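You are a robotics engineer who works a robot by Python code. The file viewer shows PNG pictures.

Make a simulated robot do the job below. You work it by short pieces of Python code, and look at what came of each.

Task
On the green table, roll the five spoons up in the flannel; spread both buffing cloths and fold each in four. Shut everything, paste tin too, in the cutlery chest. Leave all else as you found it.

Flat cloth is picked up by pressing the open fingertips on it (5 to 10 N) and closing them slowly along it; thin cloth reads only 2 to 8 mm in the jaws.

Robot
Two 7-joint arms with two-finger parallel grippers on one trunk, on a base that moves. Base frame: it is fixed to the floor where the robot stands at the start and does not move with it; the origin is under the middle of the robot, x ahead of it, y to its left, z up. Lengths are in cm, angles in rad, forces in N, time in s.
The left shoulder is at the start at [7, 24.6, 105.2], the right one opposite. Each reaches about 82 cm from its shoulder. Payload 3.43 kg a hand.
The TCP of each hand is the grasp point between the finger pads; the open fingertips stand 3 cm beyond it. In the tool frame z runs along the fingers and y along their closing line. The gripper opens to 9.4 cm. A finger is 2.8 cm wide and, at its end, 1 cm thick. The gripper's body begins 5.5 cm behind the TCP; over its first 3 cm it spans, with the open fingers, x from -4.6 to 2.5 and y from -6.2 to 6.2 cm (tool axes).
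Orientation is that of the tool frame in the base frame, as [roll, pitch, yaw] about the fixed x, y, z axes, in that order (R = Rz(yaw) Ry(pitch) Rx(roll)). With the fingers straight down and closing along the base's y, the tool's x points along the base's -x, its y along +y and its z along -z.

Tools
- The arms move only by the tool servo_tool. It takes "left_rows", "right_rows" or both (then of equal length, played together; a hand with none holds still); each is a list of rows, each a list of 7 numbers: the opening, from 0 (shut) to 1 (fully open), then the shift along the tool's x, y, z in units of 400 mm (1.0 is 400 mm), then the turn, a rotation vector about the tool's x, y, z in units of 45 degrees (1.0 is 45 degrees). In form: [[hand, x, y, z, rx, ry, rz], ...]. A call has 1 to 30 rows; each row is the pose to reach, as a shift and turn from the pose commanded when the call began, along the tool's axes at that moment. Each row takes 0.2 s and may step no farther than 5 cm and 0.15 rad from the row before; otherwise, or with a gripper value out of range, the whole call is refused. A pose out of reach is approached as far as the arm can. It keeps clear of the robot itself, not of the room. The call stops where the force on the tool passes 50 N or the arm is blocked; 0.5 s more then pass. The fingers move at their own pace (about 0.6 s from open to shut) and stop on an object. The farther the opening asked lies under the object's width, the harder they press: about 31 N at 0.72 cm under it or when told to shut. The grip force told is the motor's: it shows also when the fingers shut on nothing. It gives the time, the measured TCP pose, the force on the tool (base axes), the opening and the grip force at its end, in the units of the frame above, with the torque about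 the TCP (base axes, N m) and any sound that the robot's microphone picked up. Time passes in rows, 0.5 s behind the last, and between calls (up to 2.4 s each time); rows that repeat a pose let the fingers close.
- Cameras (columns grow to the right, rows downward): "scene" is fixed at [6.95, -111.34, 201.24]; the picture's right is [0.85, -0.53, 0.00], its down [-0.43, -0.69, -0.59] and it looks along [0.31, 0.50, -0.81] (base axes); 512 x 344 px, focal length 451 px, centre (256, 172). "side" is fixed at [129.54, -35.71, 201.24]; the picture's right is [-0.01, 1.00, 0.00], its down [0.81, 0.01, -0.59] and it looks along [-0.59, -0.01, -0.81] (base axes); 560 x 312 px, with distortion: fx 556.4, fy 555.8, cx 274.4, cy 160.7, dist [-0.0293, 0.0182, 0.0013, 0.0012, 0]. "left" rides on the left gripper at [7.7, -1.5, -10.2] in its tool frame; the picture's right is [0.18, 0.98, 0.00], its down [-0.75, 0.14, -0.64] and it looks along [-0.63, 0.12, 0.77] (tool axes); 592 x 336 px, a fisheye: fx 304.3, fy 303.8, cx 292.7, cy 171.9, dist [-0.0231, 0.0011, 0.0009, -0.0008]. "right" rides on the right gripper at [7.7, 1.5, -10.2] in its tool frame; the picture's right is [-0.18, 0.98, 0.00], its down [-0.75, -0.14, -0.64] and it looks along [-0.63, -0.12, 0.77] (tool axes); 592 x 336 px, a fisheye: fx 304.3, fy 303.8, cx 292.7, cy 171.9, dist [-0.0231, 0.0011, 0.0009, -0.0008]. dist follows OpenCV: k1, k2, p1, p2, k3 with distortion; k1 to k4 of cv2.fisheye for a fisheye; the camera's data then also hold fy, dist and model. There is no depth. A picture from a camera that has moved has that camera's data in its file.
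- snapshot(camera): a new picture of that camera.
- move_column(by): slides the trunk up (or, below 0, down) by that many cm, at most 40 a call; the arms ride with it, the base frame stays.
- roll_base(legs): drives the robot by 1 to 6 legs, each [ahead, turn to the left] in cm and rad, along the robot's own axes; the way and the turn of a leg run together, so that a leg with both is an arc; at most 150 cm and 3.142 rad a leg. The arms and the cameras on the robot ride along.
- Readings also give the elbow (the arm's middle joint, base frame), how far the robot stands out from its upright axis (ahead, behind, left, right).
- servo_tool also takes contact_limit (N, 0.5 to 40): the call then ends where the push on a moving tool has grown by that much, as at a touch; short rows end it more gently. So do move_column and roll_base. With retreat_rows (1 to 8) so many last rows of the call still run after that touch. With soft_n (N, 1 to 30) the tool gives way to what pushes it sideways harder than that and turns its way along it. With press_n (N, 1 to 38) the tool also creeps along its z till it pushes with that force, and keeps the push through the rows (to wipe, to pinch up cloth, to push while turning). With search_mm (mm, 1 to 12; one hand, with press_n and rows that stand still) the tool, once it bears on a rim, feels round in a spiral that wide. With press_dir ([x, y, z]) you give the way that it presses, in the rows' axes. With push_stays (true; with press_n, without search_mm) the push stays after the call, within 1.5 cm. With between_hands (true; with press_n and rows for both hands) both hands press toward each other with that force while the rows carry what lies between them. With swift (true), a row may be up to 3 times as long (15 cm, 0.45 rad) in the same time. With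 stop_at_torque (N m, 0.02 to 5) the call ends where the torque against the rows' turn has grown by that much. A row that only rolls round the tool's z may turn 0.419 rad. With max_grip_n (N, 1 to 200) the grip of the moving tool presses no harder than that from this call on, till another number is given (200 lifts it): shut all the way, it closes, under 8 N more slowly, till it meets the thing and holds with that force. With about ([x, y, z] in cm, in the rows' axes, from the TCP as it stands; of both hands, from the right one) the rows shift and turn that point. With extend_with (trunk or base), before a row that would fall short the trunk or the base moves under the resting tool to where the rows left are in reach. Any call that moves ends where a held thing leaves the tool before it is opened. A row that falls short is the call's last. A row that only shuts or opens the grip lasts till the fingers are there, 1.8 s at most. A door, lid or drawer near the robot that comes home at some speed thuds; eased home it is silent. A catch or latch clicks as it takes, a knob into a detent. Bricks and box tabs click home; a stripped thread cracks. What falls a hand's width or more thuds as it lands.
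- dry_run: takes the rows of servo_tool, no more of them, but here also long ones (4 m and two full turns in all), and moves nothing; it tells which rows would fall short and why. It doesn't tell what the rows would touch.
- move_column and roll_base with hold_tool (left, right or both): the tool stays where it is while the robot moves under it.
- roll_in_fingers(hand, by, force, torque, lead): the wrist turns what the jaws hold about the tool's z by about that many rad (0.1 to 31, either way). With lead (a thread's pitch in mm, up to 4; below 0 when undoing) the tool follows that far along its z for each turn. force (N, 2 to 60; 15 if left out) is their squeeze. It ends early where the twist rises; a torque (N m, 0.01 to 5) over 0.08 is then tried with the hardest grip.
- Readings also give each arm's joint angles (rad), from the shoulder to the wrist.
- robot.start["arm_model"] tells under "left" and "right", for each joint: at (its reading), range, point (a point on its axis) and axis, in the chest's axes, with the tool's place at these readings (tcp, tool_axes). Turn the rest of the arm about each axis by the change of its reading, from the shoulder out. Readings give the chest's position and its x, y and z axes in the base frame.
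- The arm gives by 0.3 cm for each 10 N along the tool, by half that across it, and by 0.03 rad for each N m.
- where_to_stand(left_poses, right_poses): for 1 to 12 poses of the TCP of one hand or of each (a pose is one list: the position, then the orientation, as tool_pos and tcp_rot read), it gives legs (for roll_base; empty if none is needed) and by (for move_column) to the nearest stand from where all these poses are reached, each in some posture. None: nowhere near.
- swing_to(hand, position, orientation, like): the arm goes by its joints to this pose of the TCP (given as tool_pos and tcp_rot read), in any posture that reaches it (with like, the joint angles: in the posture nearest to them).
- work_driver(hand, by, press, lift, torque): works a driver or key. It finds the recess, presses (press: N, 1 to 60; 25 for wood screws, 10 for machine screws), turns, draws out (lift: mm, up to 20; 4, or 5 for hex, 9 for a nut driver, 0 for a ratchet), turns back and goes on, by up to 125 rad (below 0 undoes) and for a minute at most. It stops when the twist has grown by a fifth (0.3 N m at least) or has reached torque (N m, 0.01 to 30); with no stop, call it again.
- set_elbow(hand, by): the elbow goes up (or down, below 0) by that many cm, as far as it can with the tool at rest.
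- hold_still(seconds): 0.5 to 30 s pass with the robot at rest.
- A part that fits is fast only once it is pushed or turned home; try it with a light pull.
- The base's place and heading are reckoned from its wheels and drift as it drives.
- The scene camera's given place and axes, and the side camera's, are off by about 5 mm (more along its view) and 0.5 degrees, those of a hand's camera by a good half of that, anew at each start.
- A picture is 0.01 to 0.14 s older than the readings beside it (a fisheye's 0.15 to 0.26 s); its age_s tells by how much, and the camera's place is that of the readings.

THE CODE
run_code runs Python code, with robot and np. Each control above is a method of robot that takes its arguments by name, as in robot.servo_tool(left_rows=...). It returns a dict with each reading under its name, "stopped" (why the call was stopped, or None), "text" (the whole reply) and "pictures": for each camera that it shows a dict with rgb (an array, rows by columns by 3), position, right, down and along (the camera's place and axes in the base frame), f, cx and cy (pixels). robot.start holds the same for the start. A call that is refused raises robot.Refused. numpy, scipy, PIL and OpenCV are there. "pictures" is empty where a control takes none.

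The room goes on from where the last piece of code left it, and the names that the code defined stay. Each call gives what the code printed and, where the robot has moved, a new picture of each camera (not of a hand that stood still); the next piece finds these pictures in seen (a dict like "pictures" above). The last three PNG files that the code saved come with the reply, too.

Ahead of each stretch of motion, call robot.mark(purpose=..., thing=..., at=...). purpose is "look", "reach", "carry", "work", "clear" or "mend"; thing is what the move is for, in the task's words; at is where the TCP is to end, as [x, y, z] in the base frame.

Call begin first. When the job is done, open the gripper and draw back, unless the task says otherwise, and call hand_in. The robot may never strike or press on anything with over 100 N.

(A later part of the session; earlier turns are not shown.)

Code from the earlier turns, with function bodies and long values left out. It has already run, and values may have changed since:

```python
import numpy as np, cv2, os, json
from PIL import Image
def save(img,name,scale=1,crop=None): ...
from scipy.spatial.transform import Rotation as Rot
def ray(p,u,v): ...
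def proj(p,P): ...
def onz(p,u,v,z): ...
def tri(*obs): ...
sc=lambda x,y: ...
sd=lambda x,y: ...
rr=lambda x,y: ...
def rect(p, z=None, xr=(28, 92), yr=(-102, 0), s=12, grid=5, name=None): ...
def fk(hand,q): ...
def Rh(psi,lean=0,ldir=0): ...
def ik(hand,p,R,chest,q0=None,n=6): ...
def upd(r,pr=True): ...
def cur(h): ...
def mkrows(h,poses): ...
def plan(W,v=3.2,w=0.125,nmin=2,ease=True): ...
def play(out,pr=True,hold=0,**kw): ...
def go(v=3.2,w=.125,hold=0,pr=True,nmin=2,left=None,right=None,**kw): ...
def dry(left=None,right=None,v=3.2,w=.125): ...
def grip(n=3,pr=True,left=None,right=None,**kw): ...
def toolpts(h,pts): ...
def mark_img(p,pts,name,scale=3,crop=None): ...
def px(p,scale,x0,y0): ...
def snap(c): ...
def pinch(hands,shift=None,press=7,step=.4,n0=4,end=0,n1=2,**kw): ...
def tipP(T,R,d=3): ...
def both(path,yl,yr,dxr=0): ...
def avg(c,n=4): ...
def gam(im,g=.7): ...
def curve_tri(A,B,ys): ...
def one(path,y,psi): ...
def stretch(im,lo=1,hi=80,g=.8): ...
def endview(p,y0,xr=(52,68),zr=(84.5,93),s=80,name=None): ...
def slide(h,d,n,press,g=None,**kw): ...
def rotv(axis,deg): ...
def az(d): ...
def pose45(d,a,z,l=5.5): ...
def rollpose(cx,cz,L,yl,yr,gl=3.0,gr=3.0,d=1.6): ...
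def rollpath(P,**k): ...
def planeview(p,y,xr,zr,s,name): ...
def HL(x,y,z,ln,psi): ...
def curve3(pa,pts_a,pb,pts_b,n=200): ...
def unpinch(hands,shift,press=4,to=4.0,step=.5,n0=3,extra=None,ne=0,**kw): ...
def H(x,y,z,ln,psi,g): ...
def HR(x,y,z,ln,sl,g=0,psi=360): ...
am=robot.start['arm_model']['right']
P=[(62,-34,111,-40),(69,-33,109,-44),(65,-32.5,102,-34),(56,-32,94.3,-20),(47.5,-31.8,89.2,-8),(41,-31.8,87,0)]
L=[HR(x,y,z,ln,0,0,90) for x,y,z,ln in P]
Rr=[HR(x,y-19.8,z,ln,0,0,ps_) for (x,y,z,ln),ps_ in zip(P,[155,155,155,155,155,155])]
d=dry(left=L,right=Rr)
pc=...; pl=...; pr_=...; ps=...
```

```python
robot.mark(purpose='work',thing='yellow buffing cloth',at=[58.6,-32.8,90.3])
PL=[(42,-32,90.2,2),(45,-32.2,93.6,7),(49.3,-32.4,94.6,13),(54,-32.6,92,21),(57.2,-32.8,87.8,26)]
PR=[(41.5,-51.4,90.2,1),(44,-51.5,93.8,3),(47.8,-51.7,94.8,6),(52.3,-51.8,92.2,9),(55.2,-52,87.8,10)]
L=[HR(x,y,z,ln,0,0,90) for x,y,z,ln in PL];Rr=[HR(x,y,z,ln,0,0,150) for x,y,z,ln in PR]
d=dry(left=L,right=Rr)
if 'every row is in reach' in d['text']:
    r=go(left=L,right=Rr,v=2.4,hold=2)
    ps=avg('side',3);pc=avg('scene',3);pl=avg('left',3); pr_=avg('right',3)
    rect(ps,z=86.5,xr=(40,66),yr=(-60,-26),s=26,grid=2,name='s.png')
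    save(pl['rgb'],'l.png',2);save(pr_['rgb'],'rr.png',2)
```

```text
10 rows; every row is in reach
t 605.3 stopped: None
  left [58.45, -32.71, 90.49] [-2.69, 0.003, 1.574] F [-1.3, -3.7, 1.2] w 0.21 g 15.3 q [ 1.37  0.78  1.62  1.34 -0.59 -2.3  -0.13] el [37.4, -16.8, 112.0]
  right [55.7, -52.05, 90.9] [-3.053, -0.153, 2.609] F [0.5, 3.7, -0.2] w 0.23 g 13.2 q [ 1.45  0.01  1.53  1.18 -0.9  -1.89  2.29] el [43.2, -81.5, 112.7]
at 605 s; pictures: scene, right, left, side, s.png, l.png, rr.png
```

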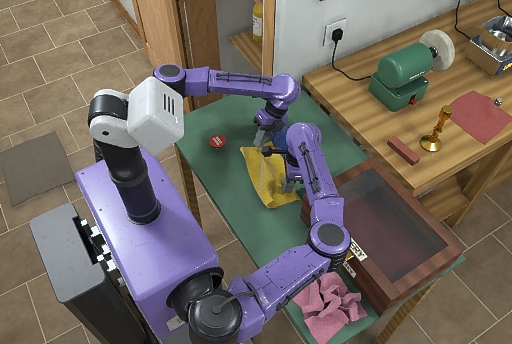

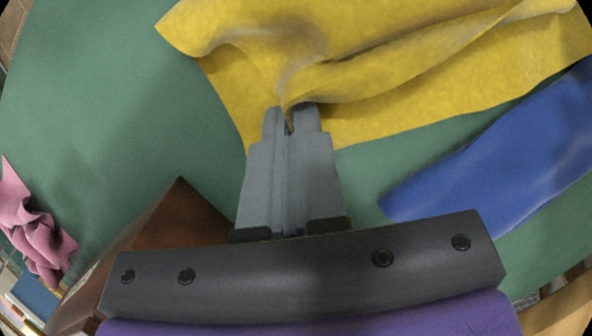

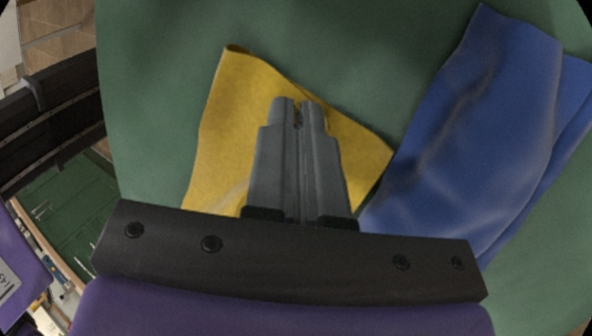

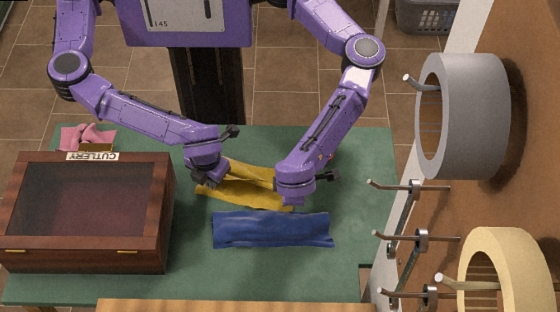

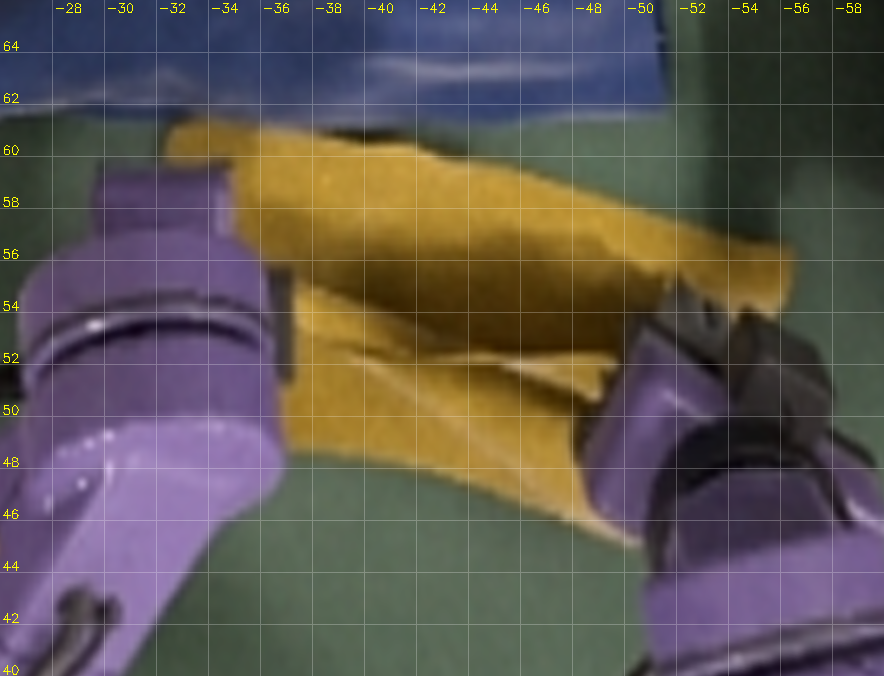

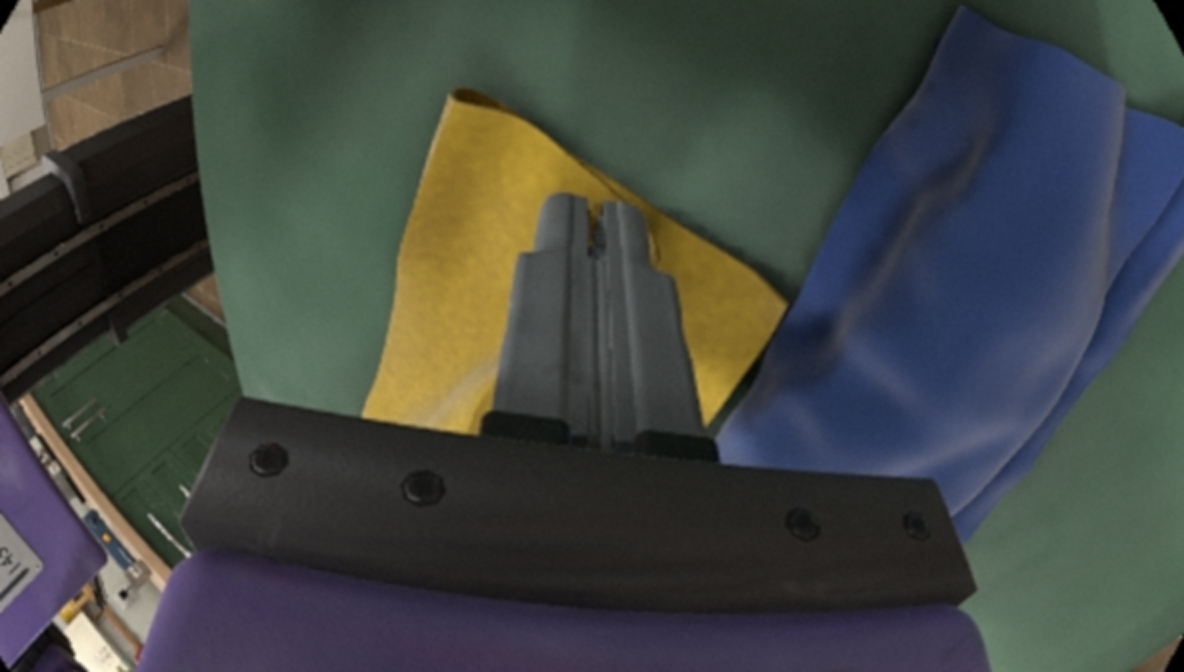

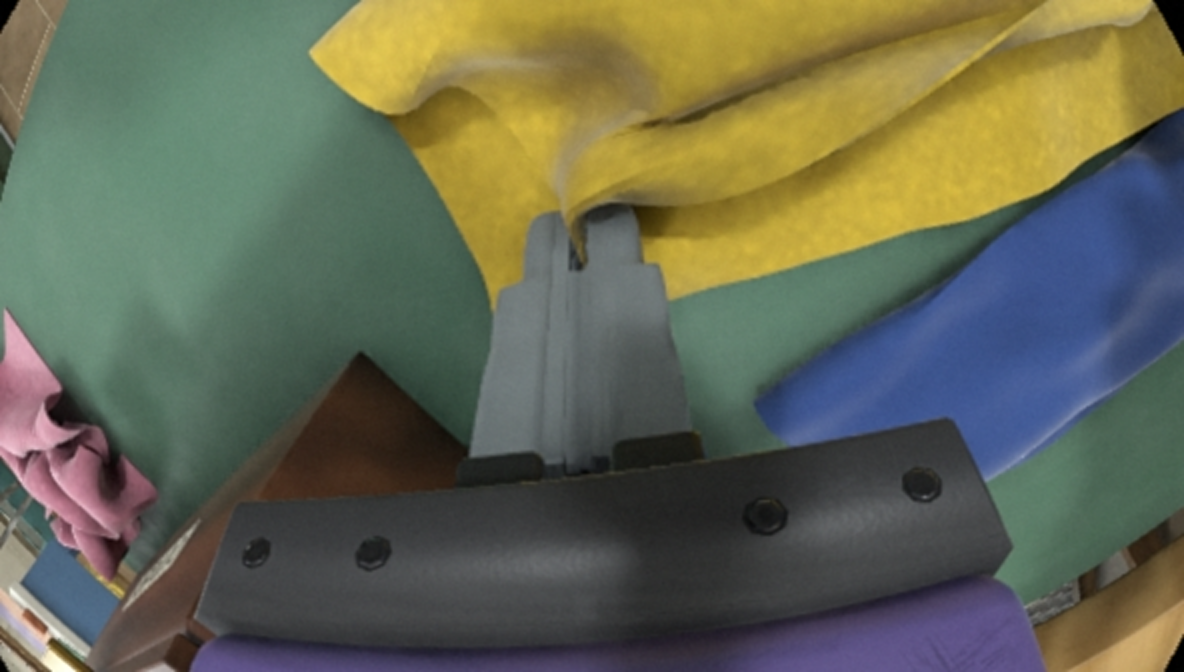

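```python
robot.mark(purpose='clear',thing='yellow buffing cloth',at=[57,-31,96])
r=grip(2,pr=False,left=2.2,right=3.0)
L=[HR(58.3,-32.8,87.5,18,0,2.6,90),HR(60.3,-32.9,87.8,8,0,2.8,90),HR(60.3,-32.5,91.5,2,0,3.2,80),HR(57,-31,94,0,0,4.5,55)]
Rr=[HR(55.8,-52.1,87.5,6,2,3.6,153),HR(57.3,-52.3,87.6,0,5,3.8,158),HR(57,-52,91.5,0,4,4.2,168),HR(52,-51,94,0,0,4.6,180)]
d=dry(left=L,right=Rr)
if 'every row is in reach' in d['text']:
    r=go(left=L,right=Rr,v=2.0,hold=2)
    ps=avg('side',3);pc=avg('scene',3);pl=avg('left',3); pr_=avg('right',3)
    rect(ps,z=86.5,xr=(40,66),yr=(-60,-26),s=26,grid=2,name='s.png')
    a=rect(pl,z=86.8,xr=(42,64),yr=(-60,-28),s=28,grid=2);b=rect(pr_,z=86.8,xr=(42,64),yr=(-60,-28),s=28,grid=2)
    Image.fromarray(np.vstack([a,b])).save('r.png');save(pr_['rgb'],'rr.png',2)
```

```text
10 rows; every row is in reach
t 608.8 stopped: None
  left [57.1, -31.11, 97.09] [-3.138, -0.002, 0.958] F [0.4, 0.3, -0.3] w 4.53 g 0.1 q [ 1.3   1.09  1.88  1.86 -0.97 -2.07 -0.73] el [30.8, -10.6, 112.9]
  right [51.98, -51.01, 96.95] [-3.14, -0.002, -3.136] F [0.3, 0.7, 0.4] w 4.53 g 0.0 q [ 1.52  0.07  1.62  1.49 -0.98 -1.97  2.05] el [43.5, -83.5, 114.8]
at 609 s; pictures: scene, right, left, side, s.png, r.png, rr.png
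```

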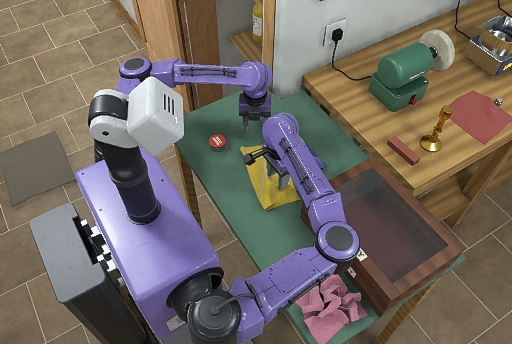

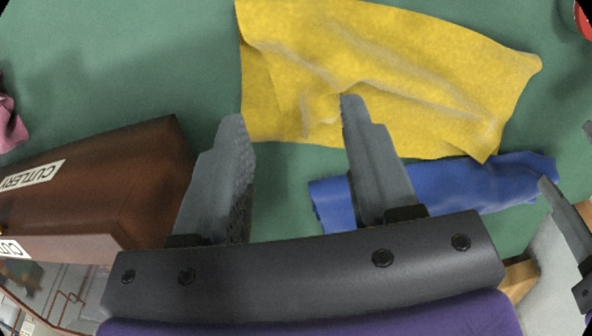

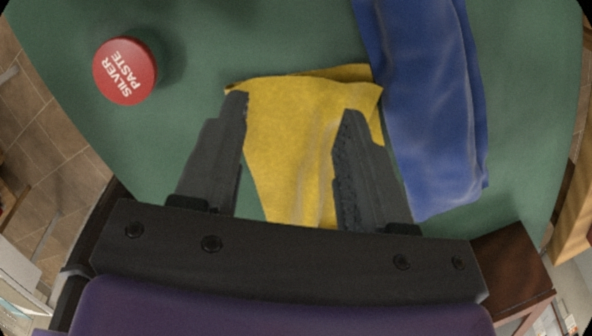

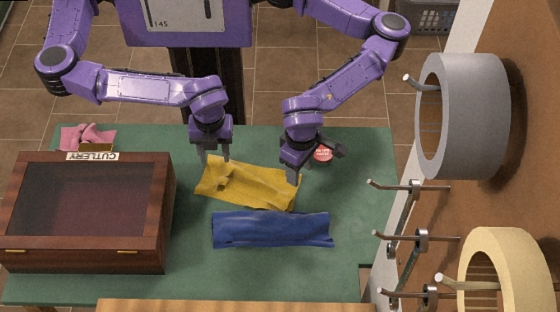

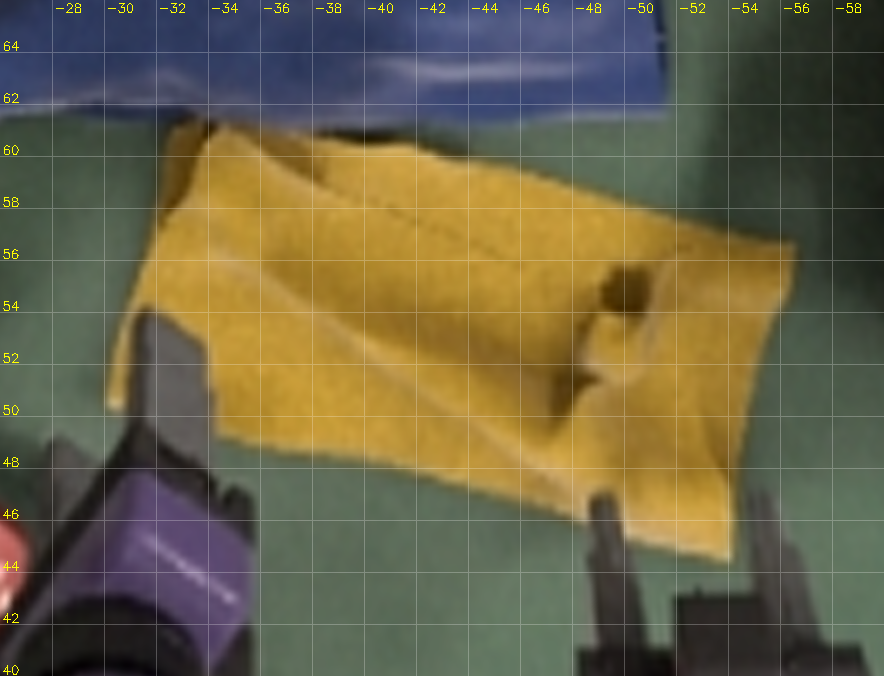

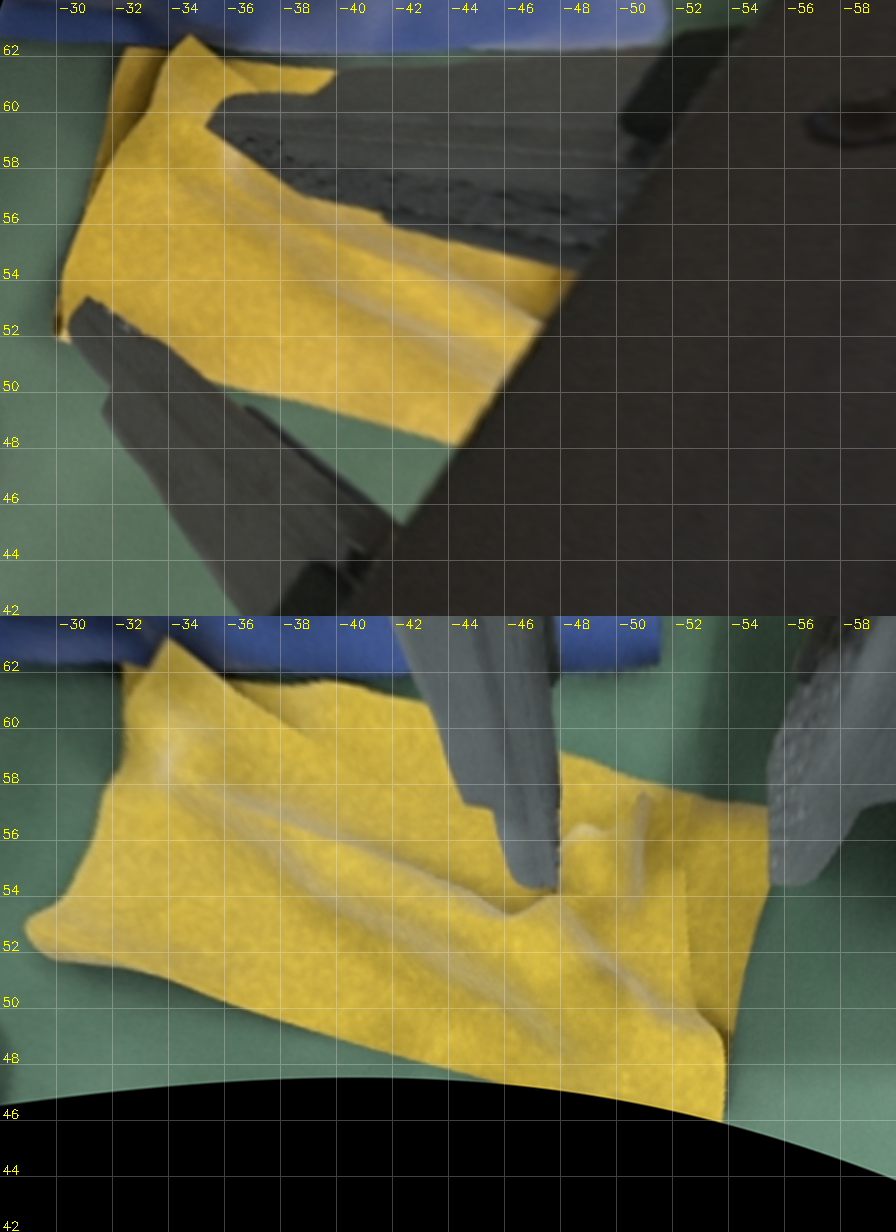

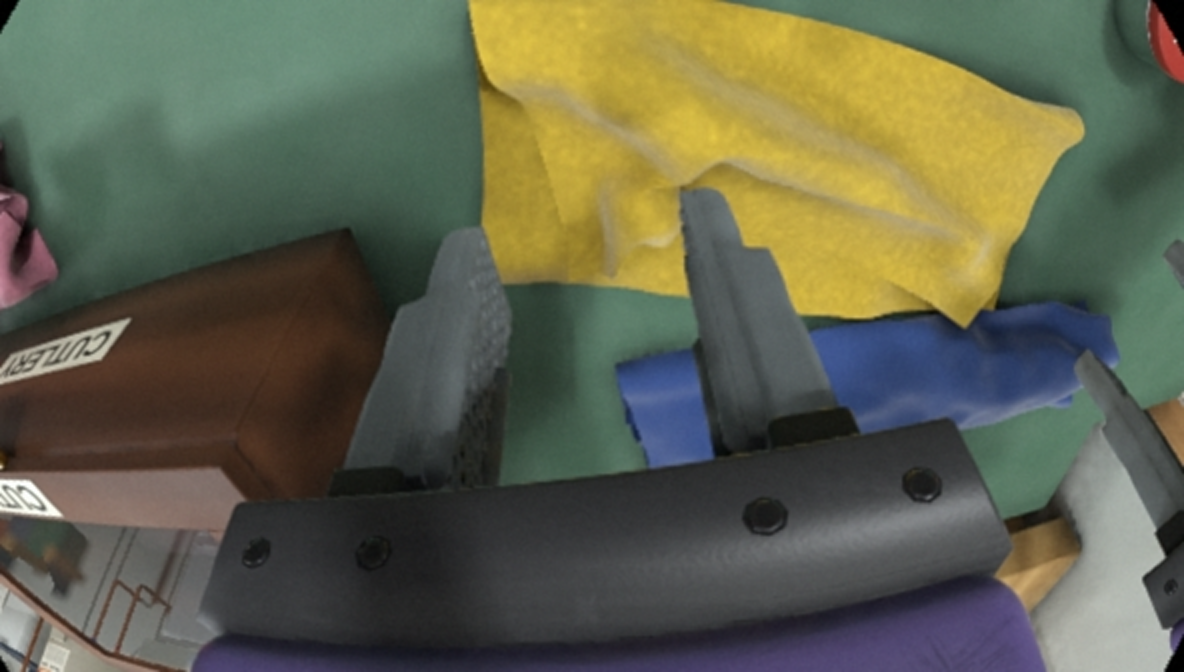

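```python
pr_=avg('right',8);ps=avg('side',8);pc=avg('scene',6)
def sh(img,k=1.8):
    f=img.astype(float);m=cv2.GaussianBlur(f,(0,0),12);return np.clip(m+(f-m)*k,0,255).astype(np.uint8)
save(sh(pr_['rgb']),'rr.png',7,(230,20,400,160));save(sh(ps['rgb']),'s.png',14,(188,148,262,208));save(sh(pc['rgb']),'c.png',12,(235,150,310,215))
```

```text
at 609 s; pictures: rr.png, s.png, c.png
```

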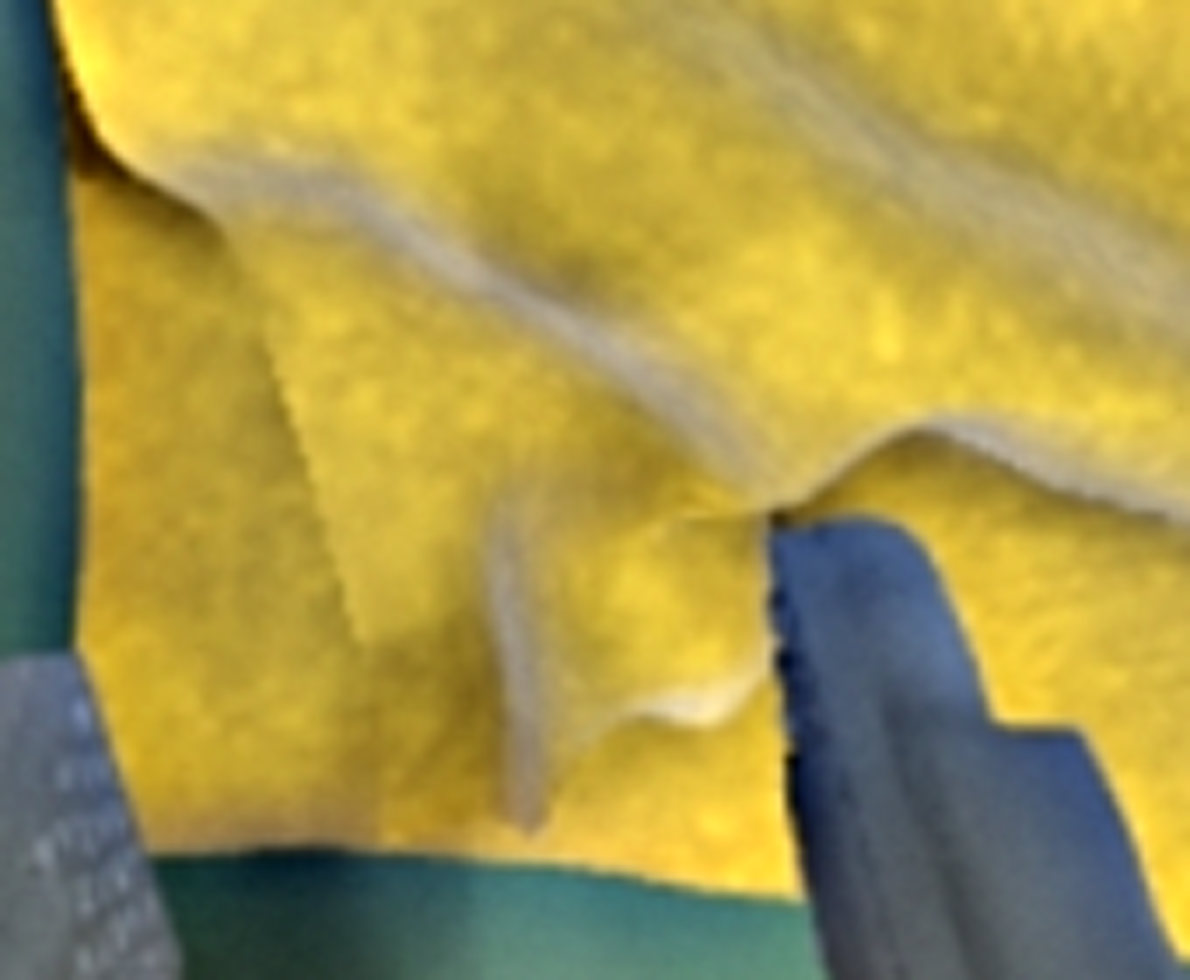

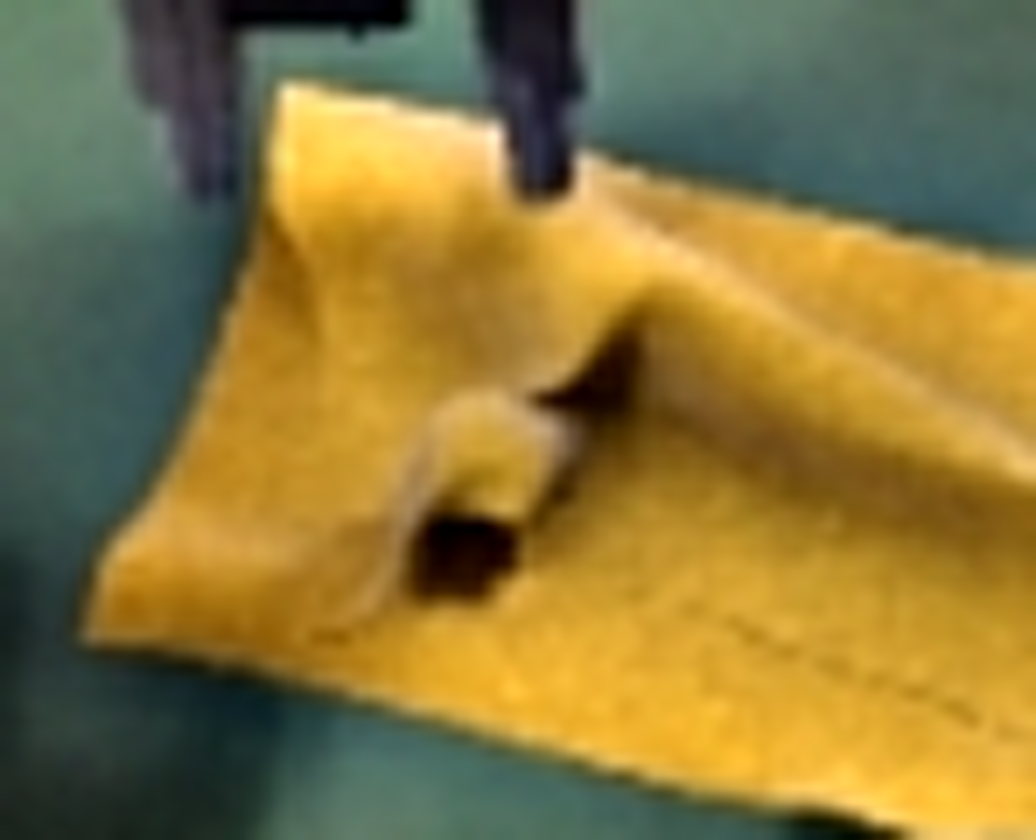

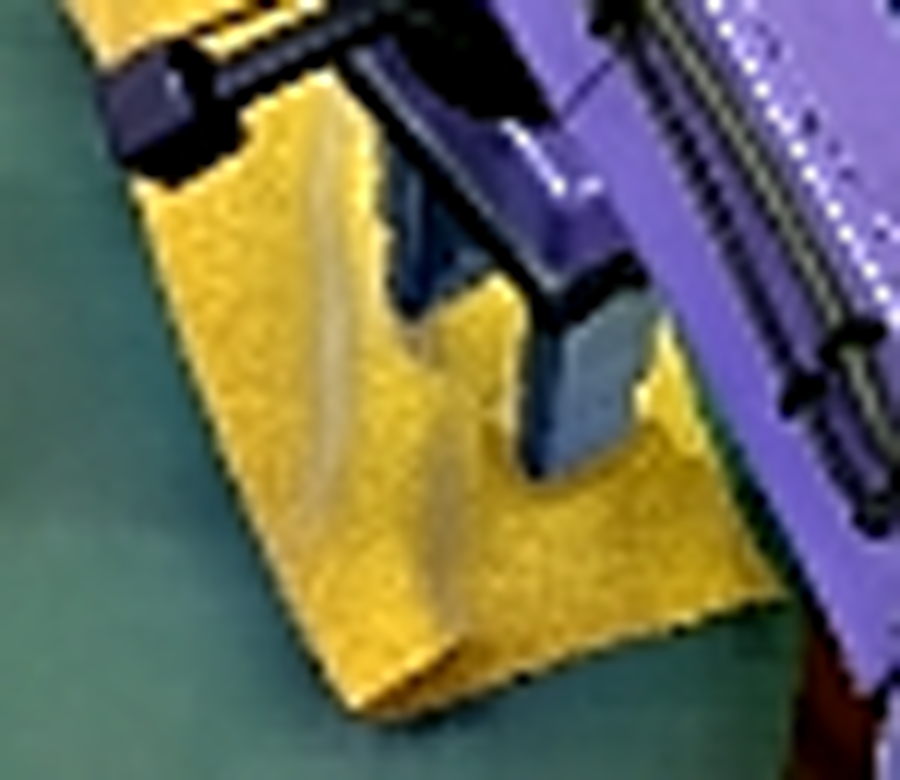

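```python
robot.mark(purpose='work',thing='yellow buffing cloth',at=[54.3,-54.8,89.6])
L=[HR(56.2,-33.5,90.5,0,8,5,85),HR(55.9,-34.8,87.5,0,10,5,90),HR(55.9,-34.8,86.38,0,10,5,90)]
Rr=[HR(50.3,-47,91,0,-6,1,180),HR(49.6,-45.4,88,0,-8,0,180),HR(49.8,-45.4,86.7,0,-8,0,180)]
R2=[HR(52,-45.3,86.58,0,-8,0,180),HR(55.6,-45.6,86.58,0,-8,0,180),HR(55.4,-49,86.5,0,0,0,180),HR(54.3,-55.2,86.62,0,10,0,180),HR(53.8,-55.2,90,0,10,0,180),HR(48,-58,97,0,0,1.5,190)]
d=dry(left=L,right=Rr);d2=dry(right=Rr+R2)
if 'every row is in reach' in d['text'] and 'every row is in reach' in d2['text']:
    r=go(left=L,right=Rr,v=2.2)
    r=go(right=R2,v=1.6,hold=1)
    ps=avg('side',4);pc=avg('scene',3);pl=avg('left',3); pr_=avg('right',3)
    rect(ps,z=86.5,xr=(40,66),yr=(-60,-26),s=26,grid=2,name='s.png')
    save(sh(pr_['rgb'],1.4),'rr.png',2)
```

```text
8 rows; every row is in reach
14 rows; every row is in reach
t 611.4 stopped: None
  left [55.87, -34.26, 89.39] [-3.14, 0.173, 1.576] F [-0.5, 0.0, 3.2] w 4.78 g 0.1 q [ 1.17  1.11  1.81  1.87 -1.14 -1.66 -0.32] el [29.6, -10.2, 110.8]
  right [49.79, -45.81, 89.66] [3.002, 0.002, 3.14] F [0.4, 0.6, 0.2] w 0.0 g 24.2 q [ 1.33 -0.    1.59  1.45 -1.27 -1.71  1.97] el [42.6, -81.3, 109.4]
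t 616.1 stopped: None
  left [55.86, -34.24, 89.37] [3.135, 0.173, 1.574] F [-0.3, -0.4, 3.5] w 4.76 g 0.7 q [ 1.17  1.12  1.81  1.88 -1.15 -1.66 -0.32] el [29.5, -10.2, 110.9]
  right [48.0, -58.01, 100.08] [3.14, 0.002, -2.969] F [0.5, 0.7, 0.0] w 1.47 g 0.1 q [ 1.56  0.34  1.66  1.85 -0.88 -2.03  2.  ] el [42.7, -91.1, 116.1]
at 616 s; pictures: scene, right, left, side, s.png, rr.png
```

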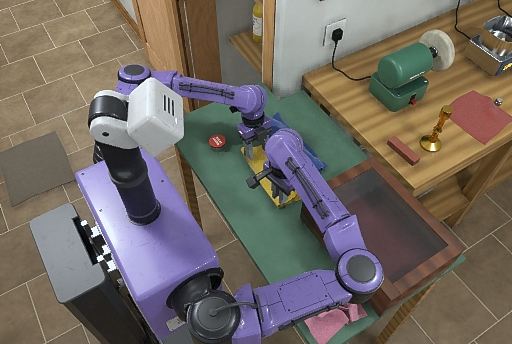

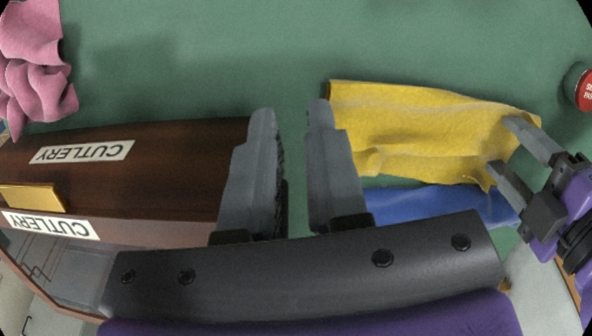

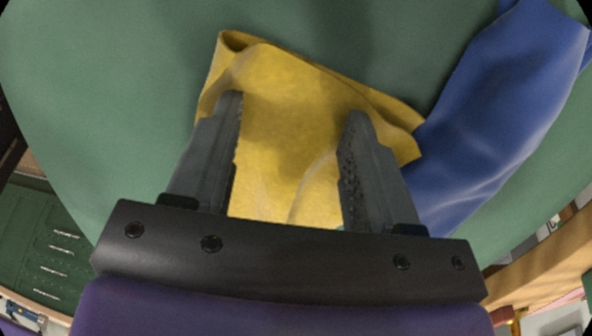

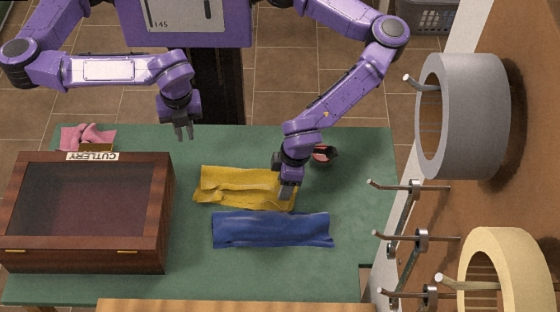

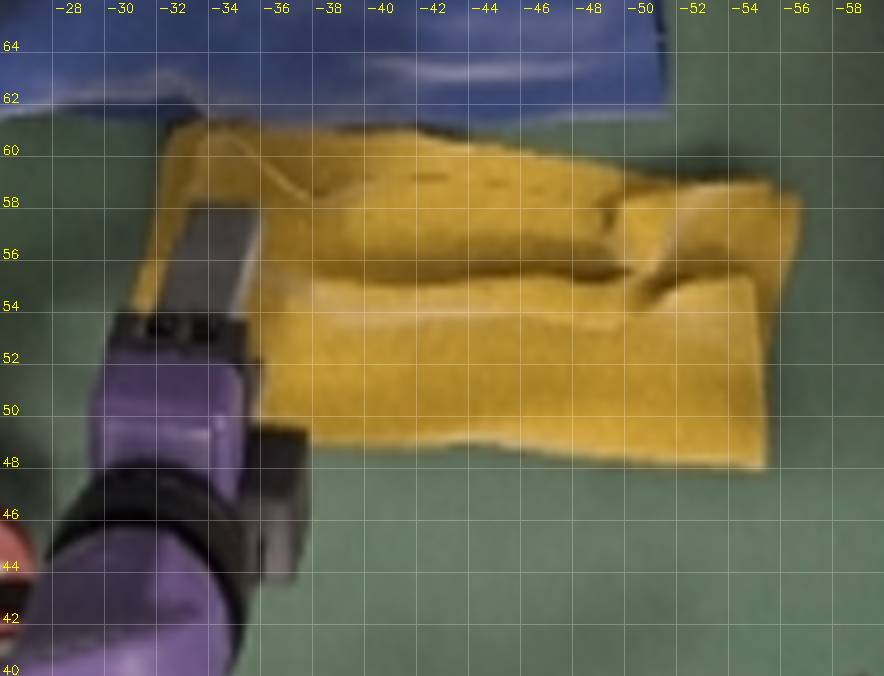

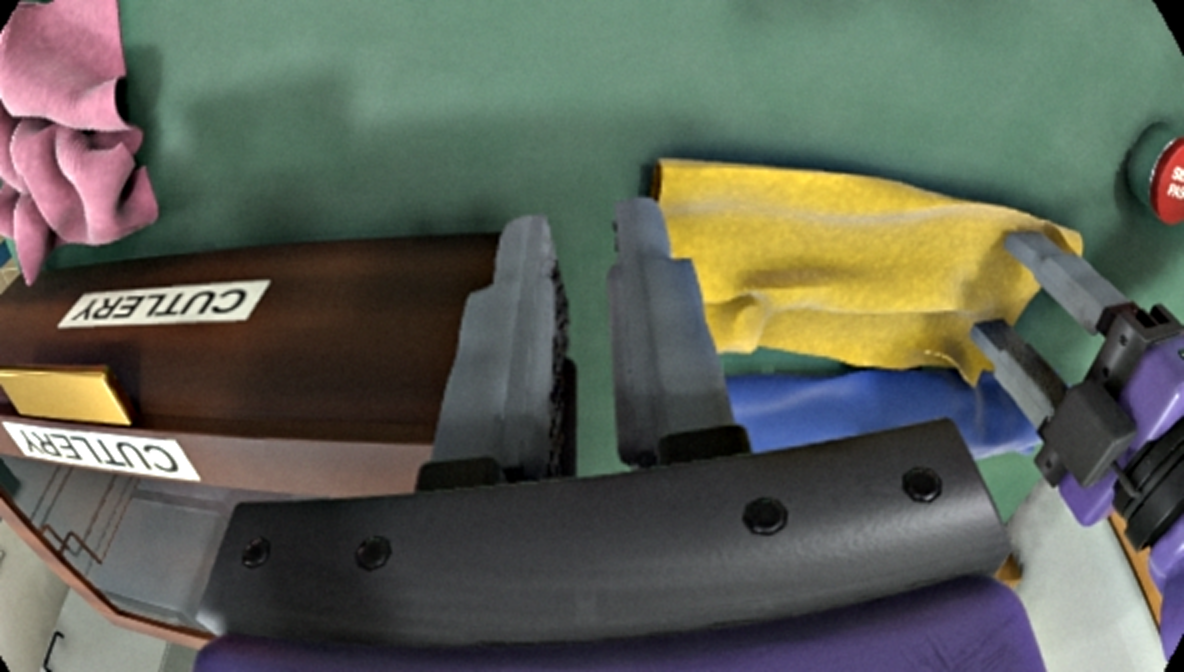

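```python
e=[onz(ps,u,v,86.05) for u,v in[(391,135),(396,200)]]
g=ps['rgb'].astype(float)
for v in (140,160,180,200):
    row=g[v,380:410];gr=row[:,1]-row[:,0];i=np.argmin(np.diff(gr));print(v,380+i+.5,onz(ps,380+i+.5,v,86.05).round(2))
robot.mark(purpose='work',thing='yellow buffing cloth',at=[55.3,-7.4,89.2])
L=[HR(55.3,-30,86.2,0,3,4.8,94),HR(55.2,-20,86.15,0,0,4.8,98),HR(55.2,-7.6,86.15,0,0,4.8,99)]
d=dry(left=L)
if 'every row is in reach' in d['text']:
    r=go(left=L,v=2.2,press_n=3)
    ps=avg('side',4);pl=avg('left',3)
    rect(ps,z=86.3,xr=(40,68),yr=(-34,2),s=24,grid=2,name='s.png')
    rect(pl,z=86.15,xr=(46,66),yr=(-14,2),s=40,grid=1,name='r.png')
```

```text
140 392.5 [38.94 -5.99 86.05]
160 394.5 [45.45 -6.19 86.05]
180 397.5 [51.63 -6.14 86.05]
200 393.5 [57.52 -7.79 86.05]
10 rows; every row is in reach
t 619.5 stopped: None
  left [55.23, -7.72, 89.21] [-3.138, 0.002, 1.726] F [-1.1, -1.4, 3.9] w 4.76 g 0.1 q [ 1.27  1.42  1.68  1.52 -1.1  -1.67 -0.79] el [22.3, -6.7, 114.3]
  right [47.98, -58.05, 100.08] [3.138, 0.002, -2.969] F [0.5, 0.6, -0.3] w 1.47 g 0.0 q [ 1.56  0.34  1.66  1.85 -0.88 -2.03  2.  ] el [42.7, -91.1, 116.1]
at 619 s; pictures: scene, left, side, s.png, r.png
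```

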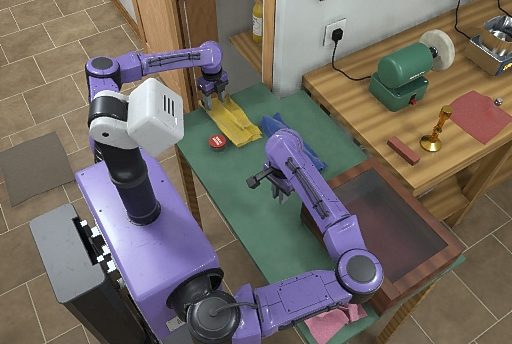

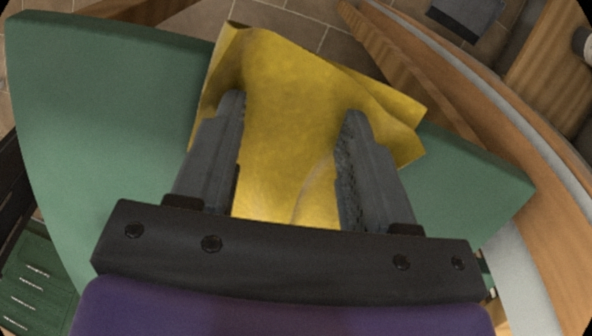

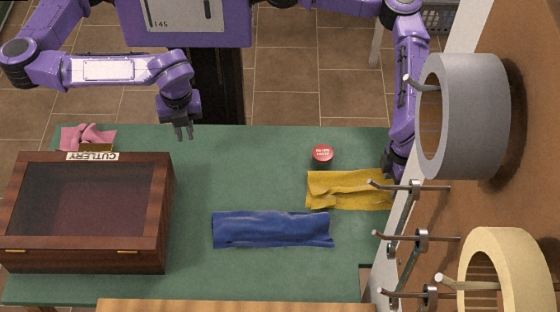

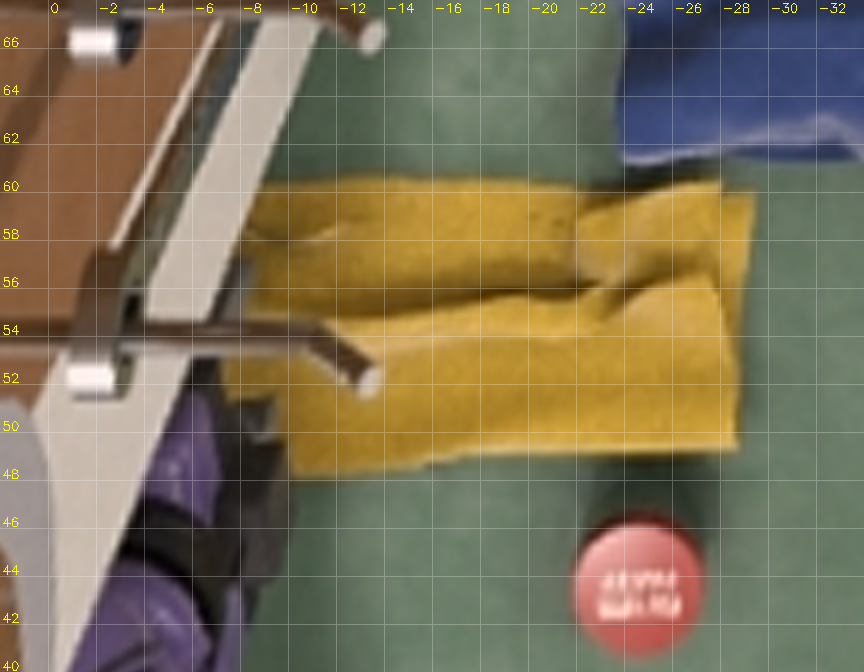

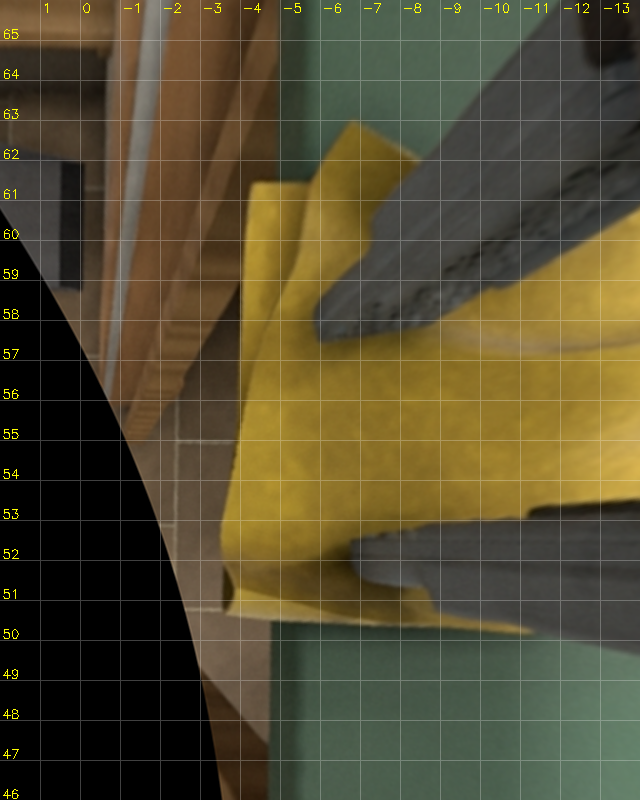

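```python
save(pl['rgb'],'l.png',2.4);pc=avg('scene',4);save(pc['rgb'],'c.png',5,(100,0,300,170))
for uv in[(340,3),(345,20),(400,70),(195,0),(100,15),(440,20),(500,45)]:
    print(uv,'floor',onz(pl,*uv,0).round(0),'z86',onz(pl,*uv,86).round(0))
for uv in[(165,95),(185,108),(140,40)]:
    print(uv,'floor',onz(pc,*uv,0).round(0))
```

```text
(340, 3) floor [71. -8.  0.] z86 [55. -1. 86.]
(345, 20) floor [ 75. -13.   0.] z86 [56. -2. 86.]
(400, 70) floor [100. -21.  -0.] z86 [59. -3. 86.]
(195, 0) floor [ 26. -21.   0.] z86 [49. -3. 86.]
(100, 15) floor [-10. -32.   0.] z86 [44. -5. 86.]
(440, 20) floor [105.   2.   0.] z86 [60.  0. 86.]
(500, 45) floor [134.   8.   0.] z86 [64.  1. 86.]
(165, 95) floor [67. 93.  0.]
(185, 108) floor [73. 77.  0.]
(140, 40) floor [ 75. 152.   0.]
at 619 s; pictures: l.png, c.png
```

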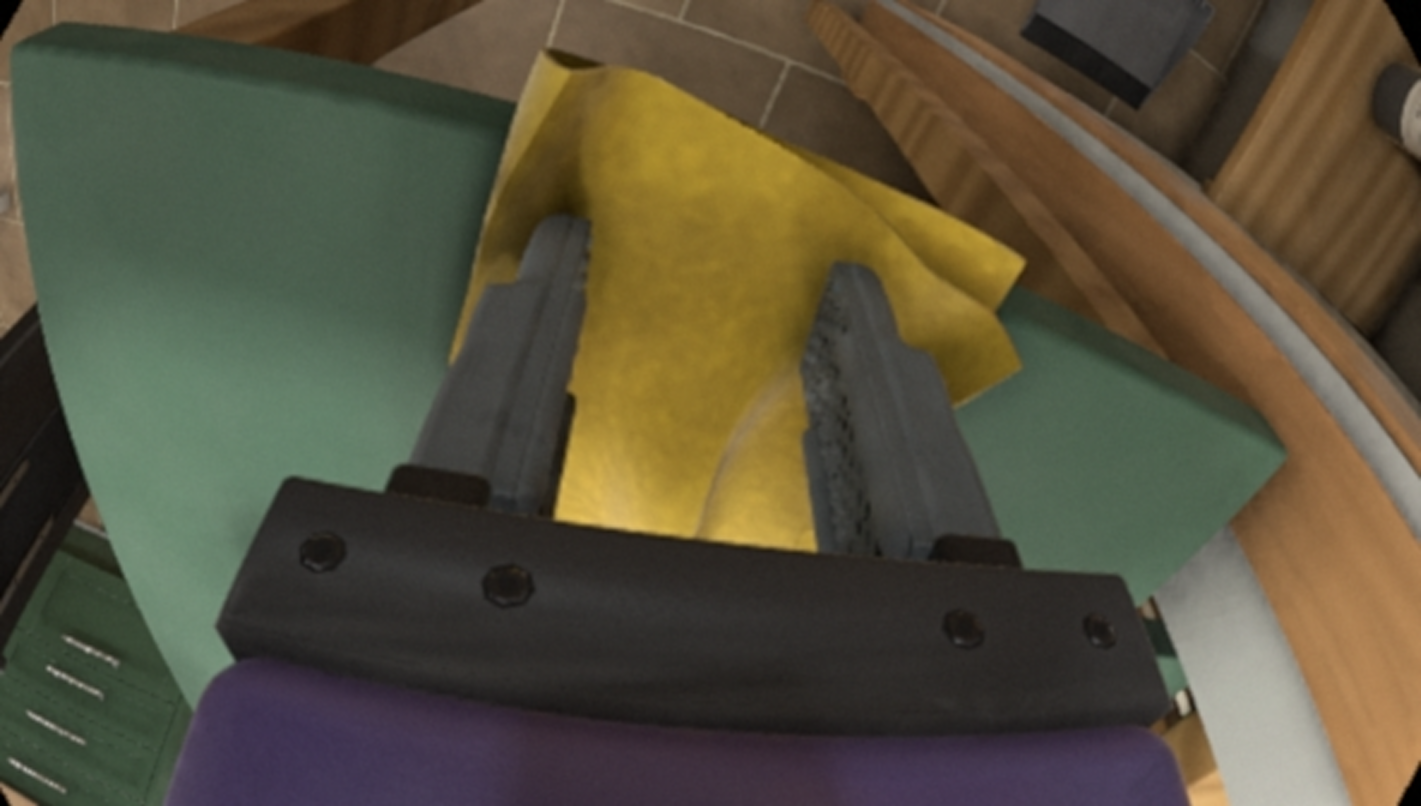

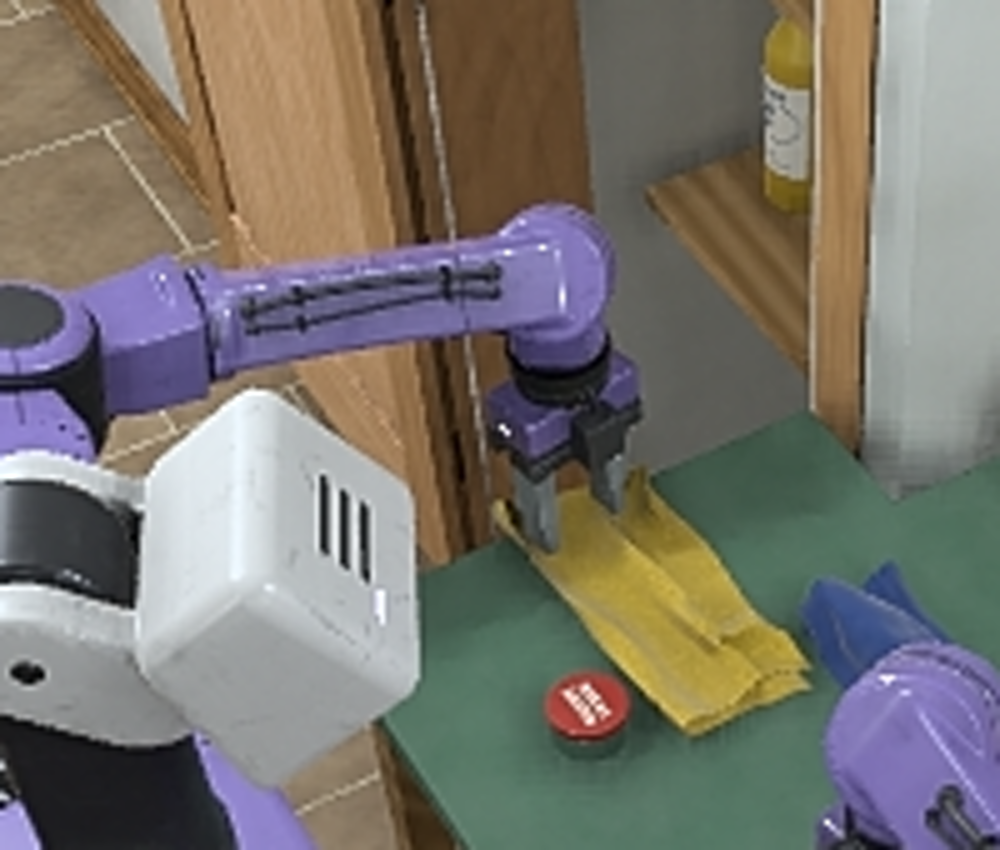

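```python
for uv in[(16,52),(500,137),(1283,455),(1010,310)]:
    print(onz(pl,uv[0]/2.4,uv[1]/2.4,86.07).round(2))
def RE(lam,gam_,psi=0):
    """lean lam toward +y, then the wrist swings gam_ toward the robot about the closing line"""
    R=Rh(psi,lam,90);n=np.array([0,-np.cos(np.radians(lam)),np.sin(np.radians(lam))])
    for sg in(1,-1):
        Q=Rot.from_rotvec(n*np.radians(gam_)*sg).as_matrix()@R
        if Q[0,2]>=-1e-9: return Q
def HE(x,y,z,lam,gm,g,psi=0):
    R=RE(lam,gm,psi);return (tipP([x,y,z],R),R,g)
ye=-5.65
L0=[HR(55.2,-5.35,86.15,0,0,4.8,99)]
L=[HR(55.2,-5.2,88.5,0,2,5,92),HE(55.5,-3.8,91,16,5,6,55),HE(55.8,ye+2.8,90,36,12,7,12),HE(55.8,ye+2.8,86.3,45,14,7),HE(55.8,ye+.75,86.35,45,14,7)]
d=dry(left=L0+L,w=.14)
```

```text
[36.49 -5.56 86.07]
[50.32 -5.59 86.07]
[75.09 -6.03 86.07]
[61.85 -5.58 86.07]
16 rows; every row is in reach
at 619 s; pictures: scene, side
```

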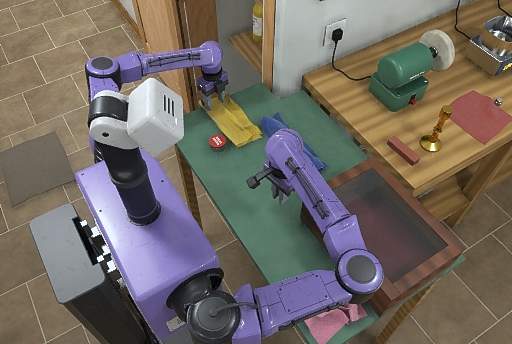

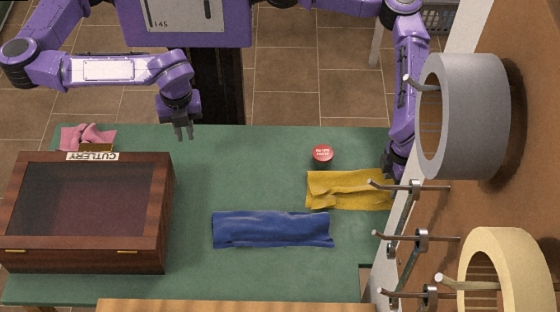

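```python
ye=-5.6
r=go(left=[HR(55.2,-5.4,86.2,0,0,4.8,99)],v=1.2,pr=False)
robot.mark(purpose='reach',thing='yellow buffing cloth',at=[55.1,-2.8,88.4])
L=[HR(55.2,-5.2,88.5,0,2,5,92),HE(55.5,-3.8,91,16,5,6,55),HE(55.8,ye+2.8,90,36,12,7,12),HE(55.8,ye+2.8,86.4,45,14,7)]
r=go(left=L,v=2.6,w=.14,hold=1)
pl=avg('left',3);save(pl['rgb'],'l.png',2.4);pc=avg('scene',4);save(pc['rgb'],'c.png',8,(160,60,280,160))
```

```text
t 624.6 stopped: None
  left [55.07, -0.66, 88.35] [2.342, -0.168, 0.178] F [0.1, -0.2, -0.2] w 7.08 g 0.2 q [ 0.68  1.16  2.54  0.68 -0.41 -2.03 -3.  ] el [25.3, -8.9, 107.8]
  right [48.0, -58.02, 100.03] [3.14, 0.002, -2.969] F [0.7, 0.3, 0.1] w 1.47 g 0.1 q [ 1.56  0.34  1.66  1.85 -0.88 -2.03  2.  ] el [42.7, -91.1, 116.2]
at 625 s; pictures: scene, left, side, l.png, c.png
```

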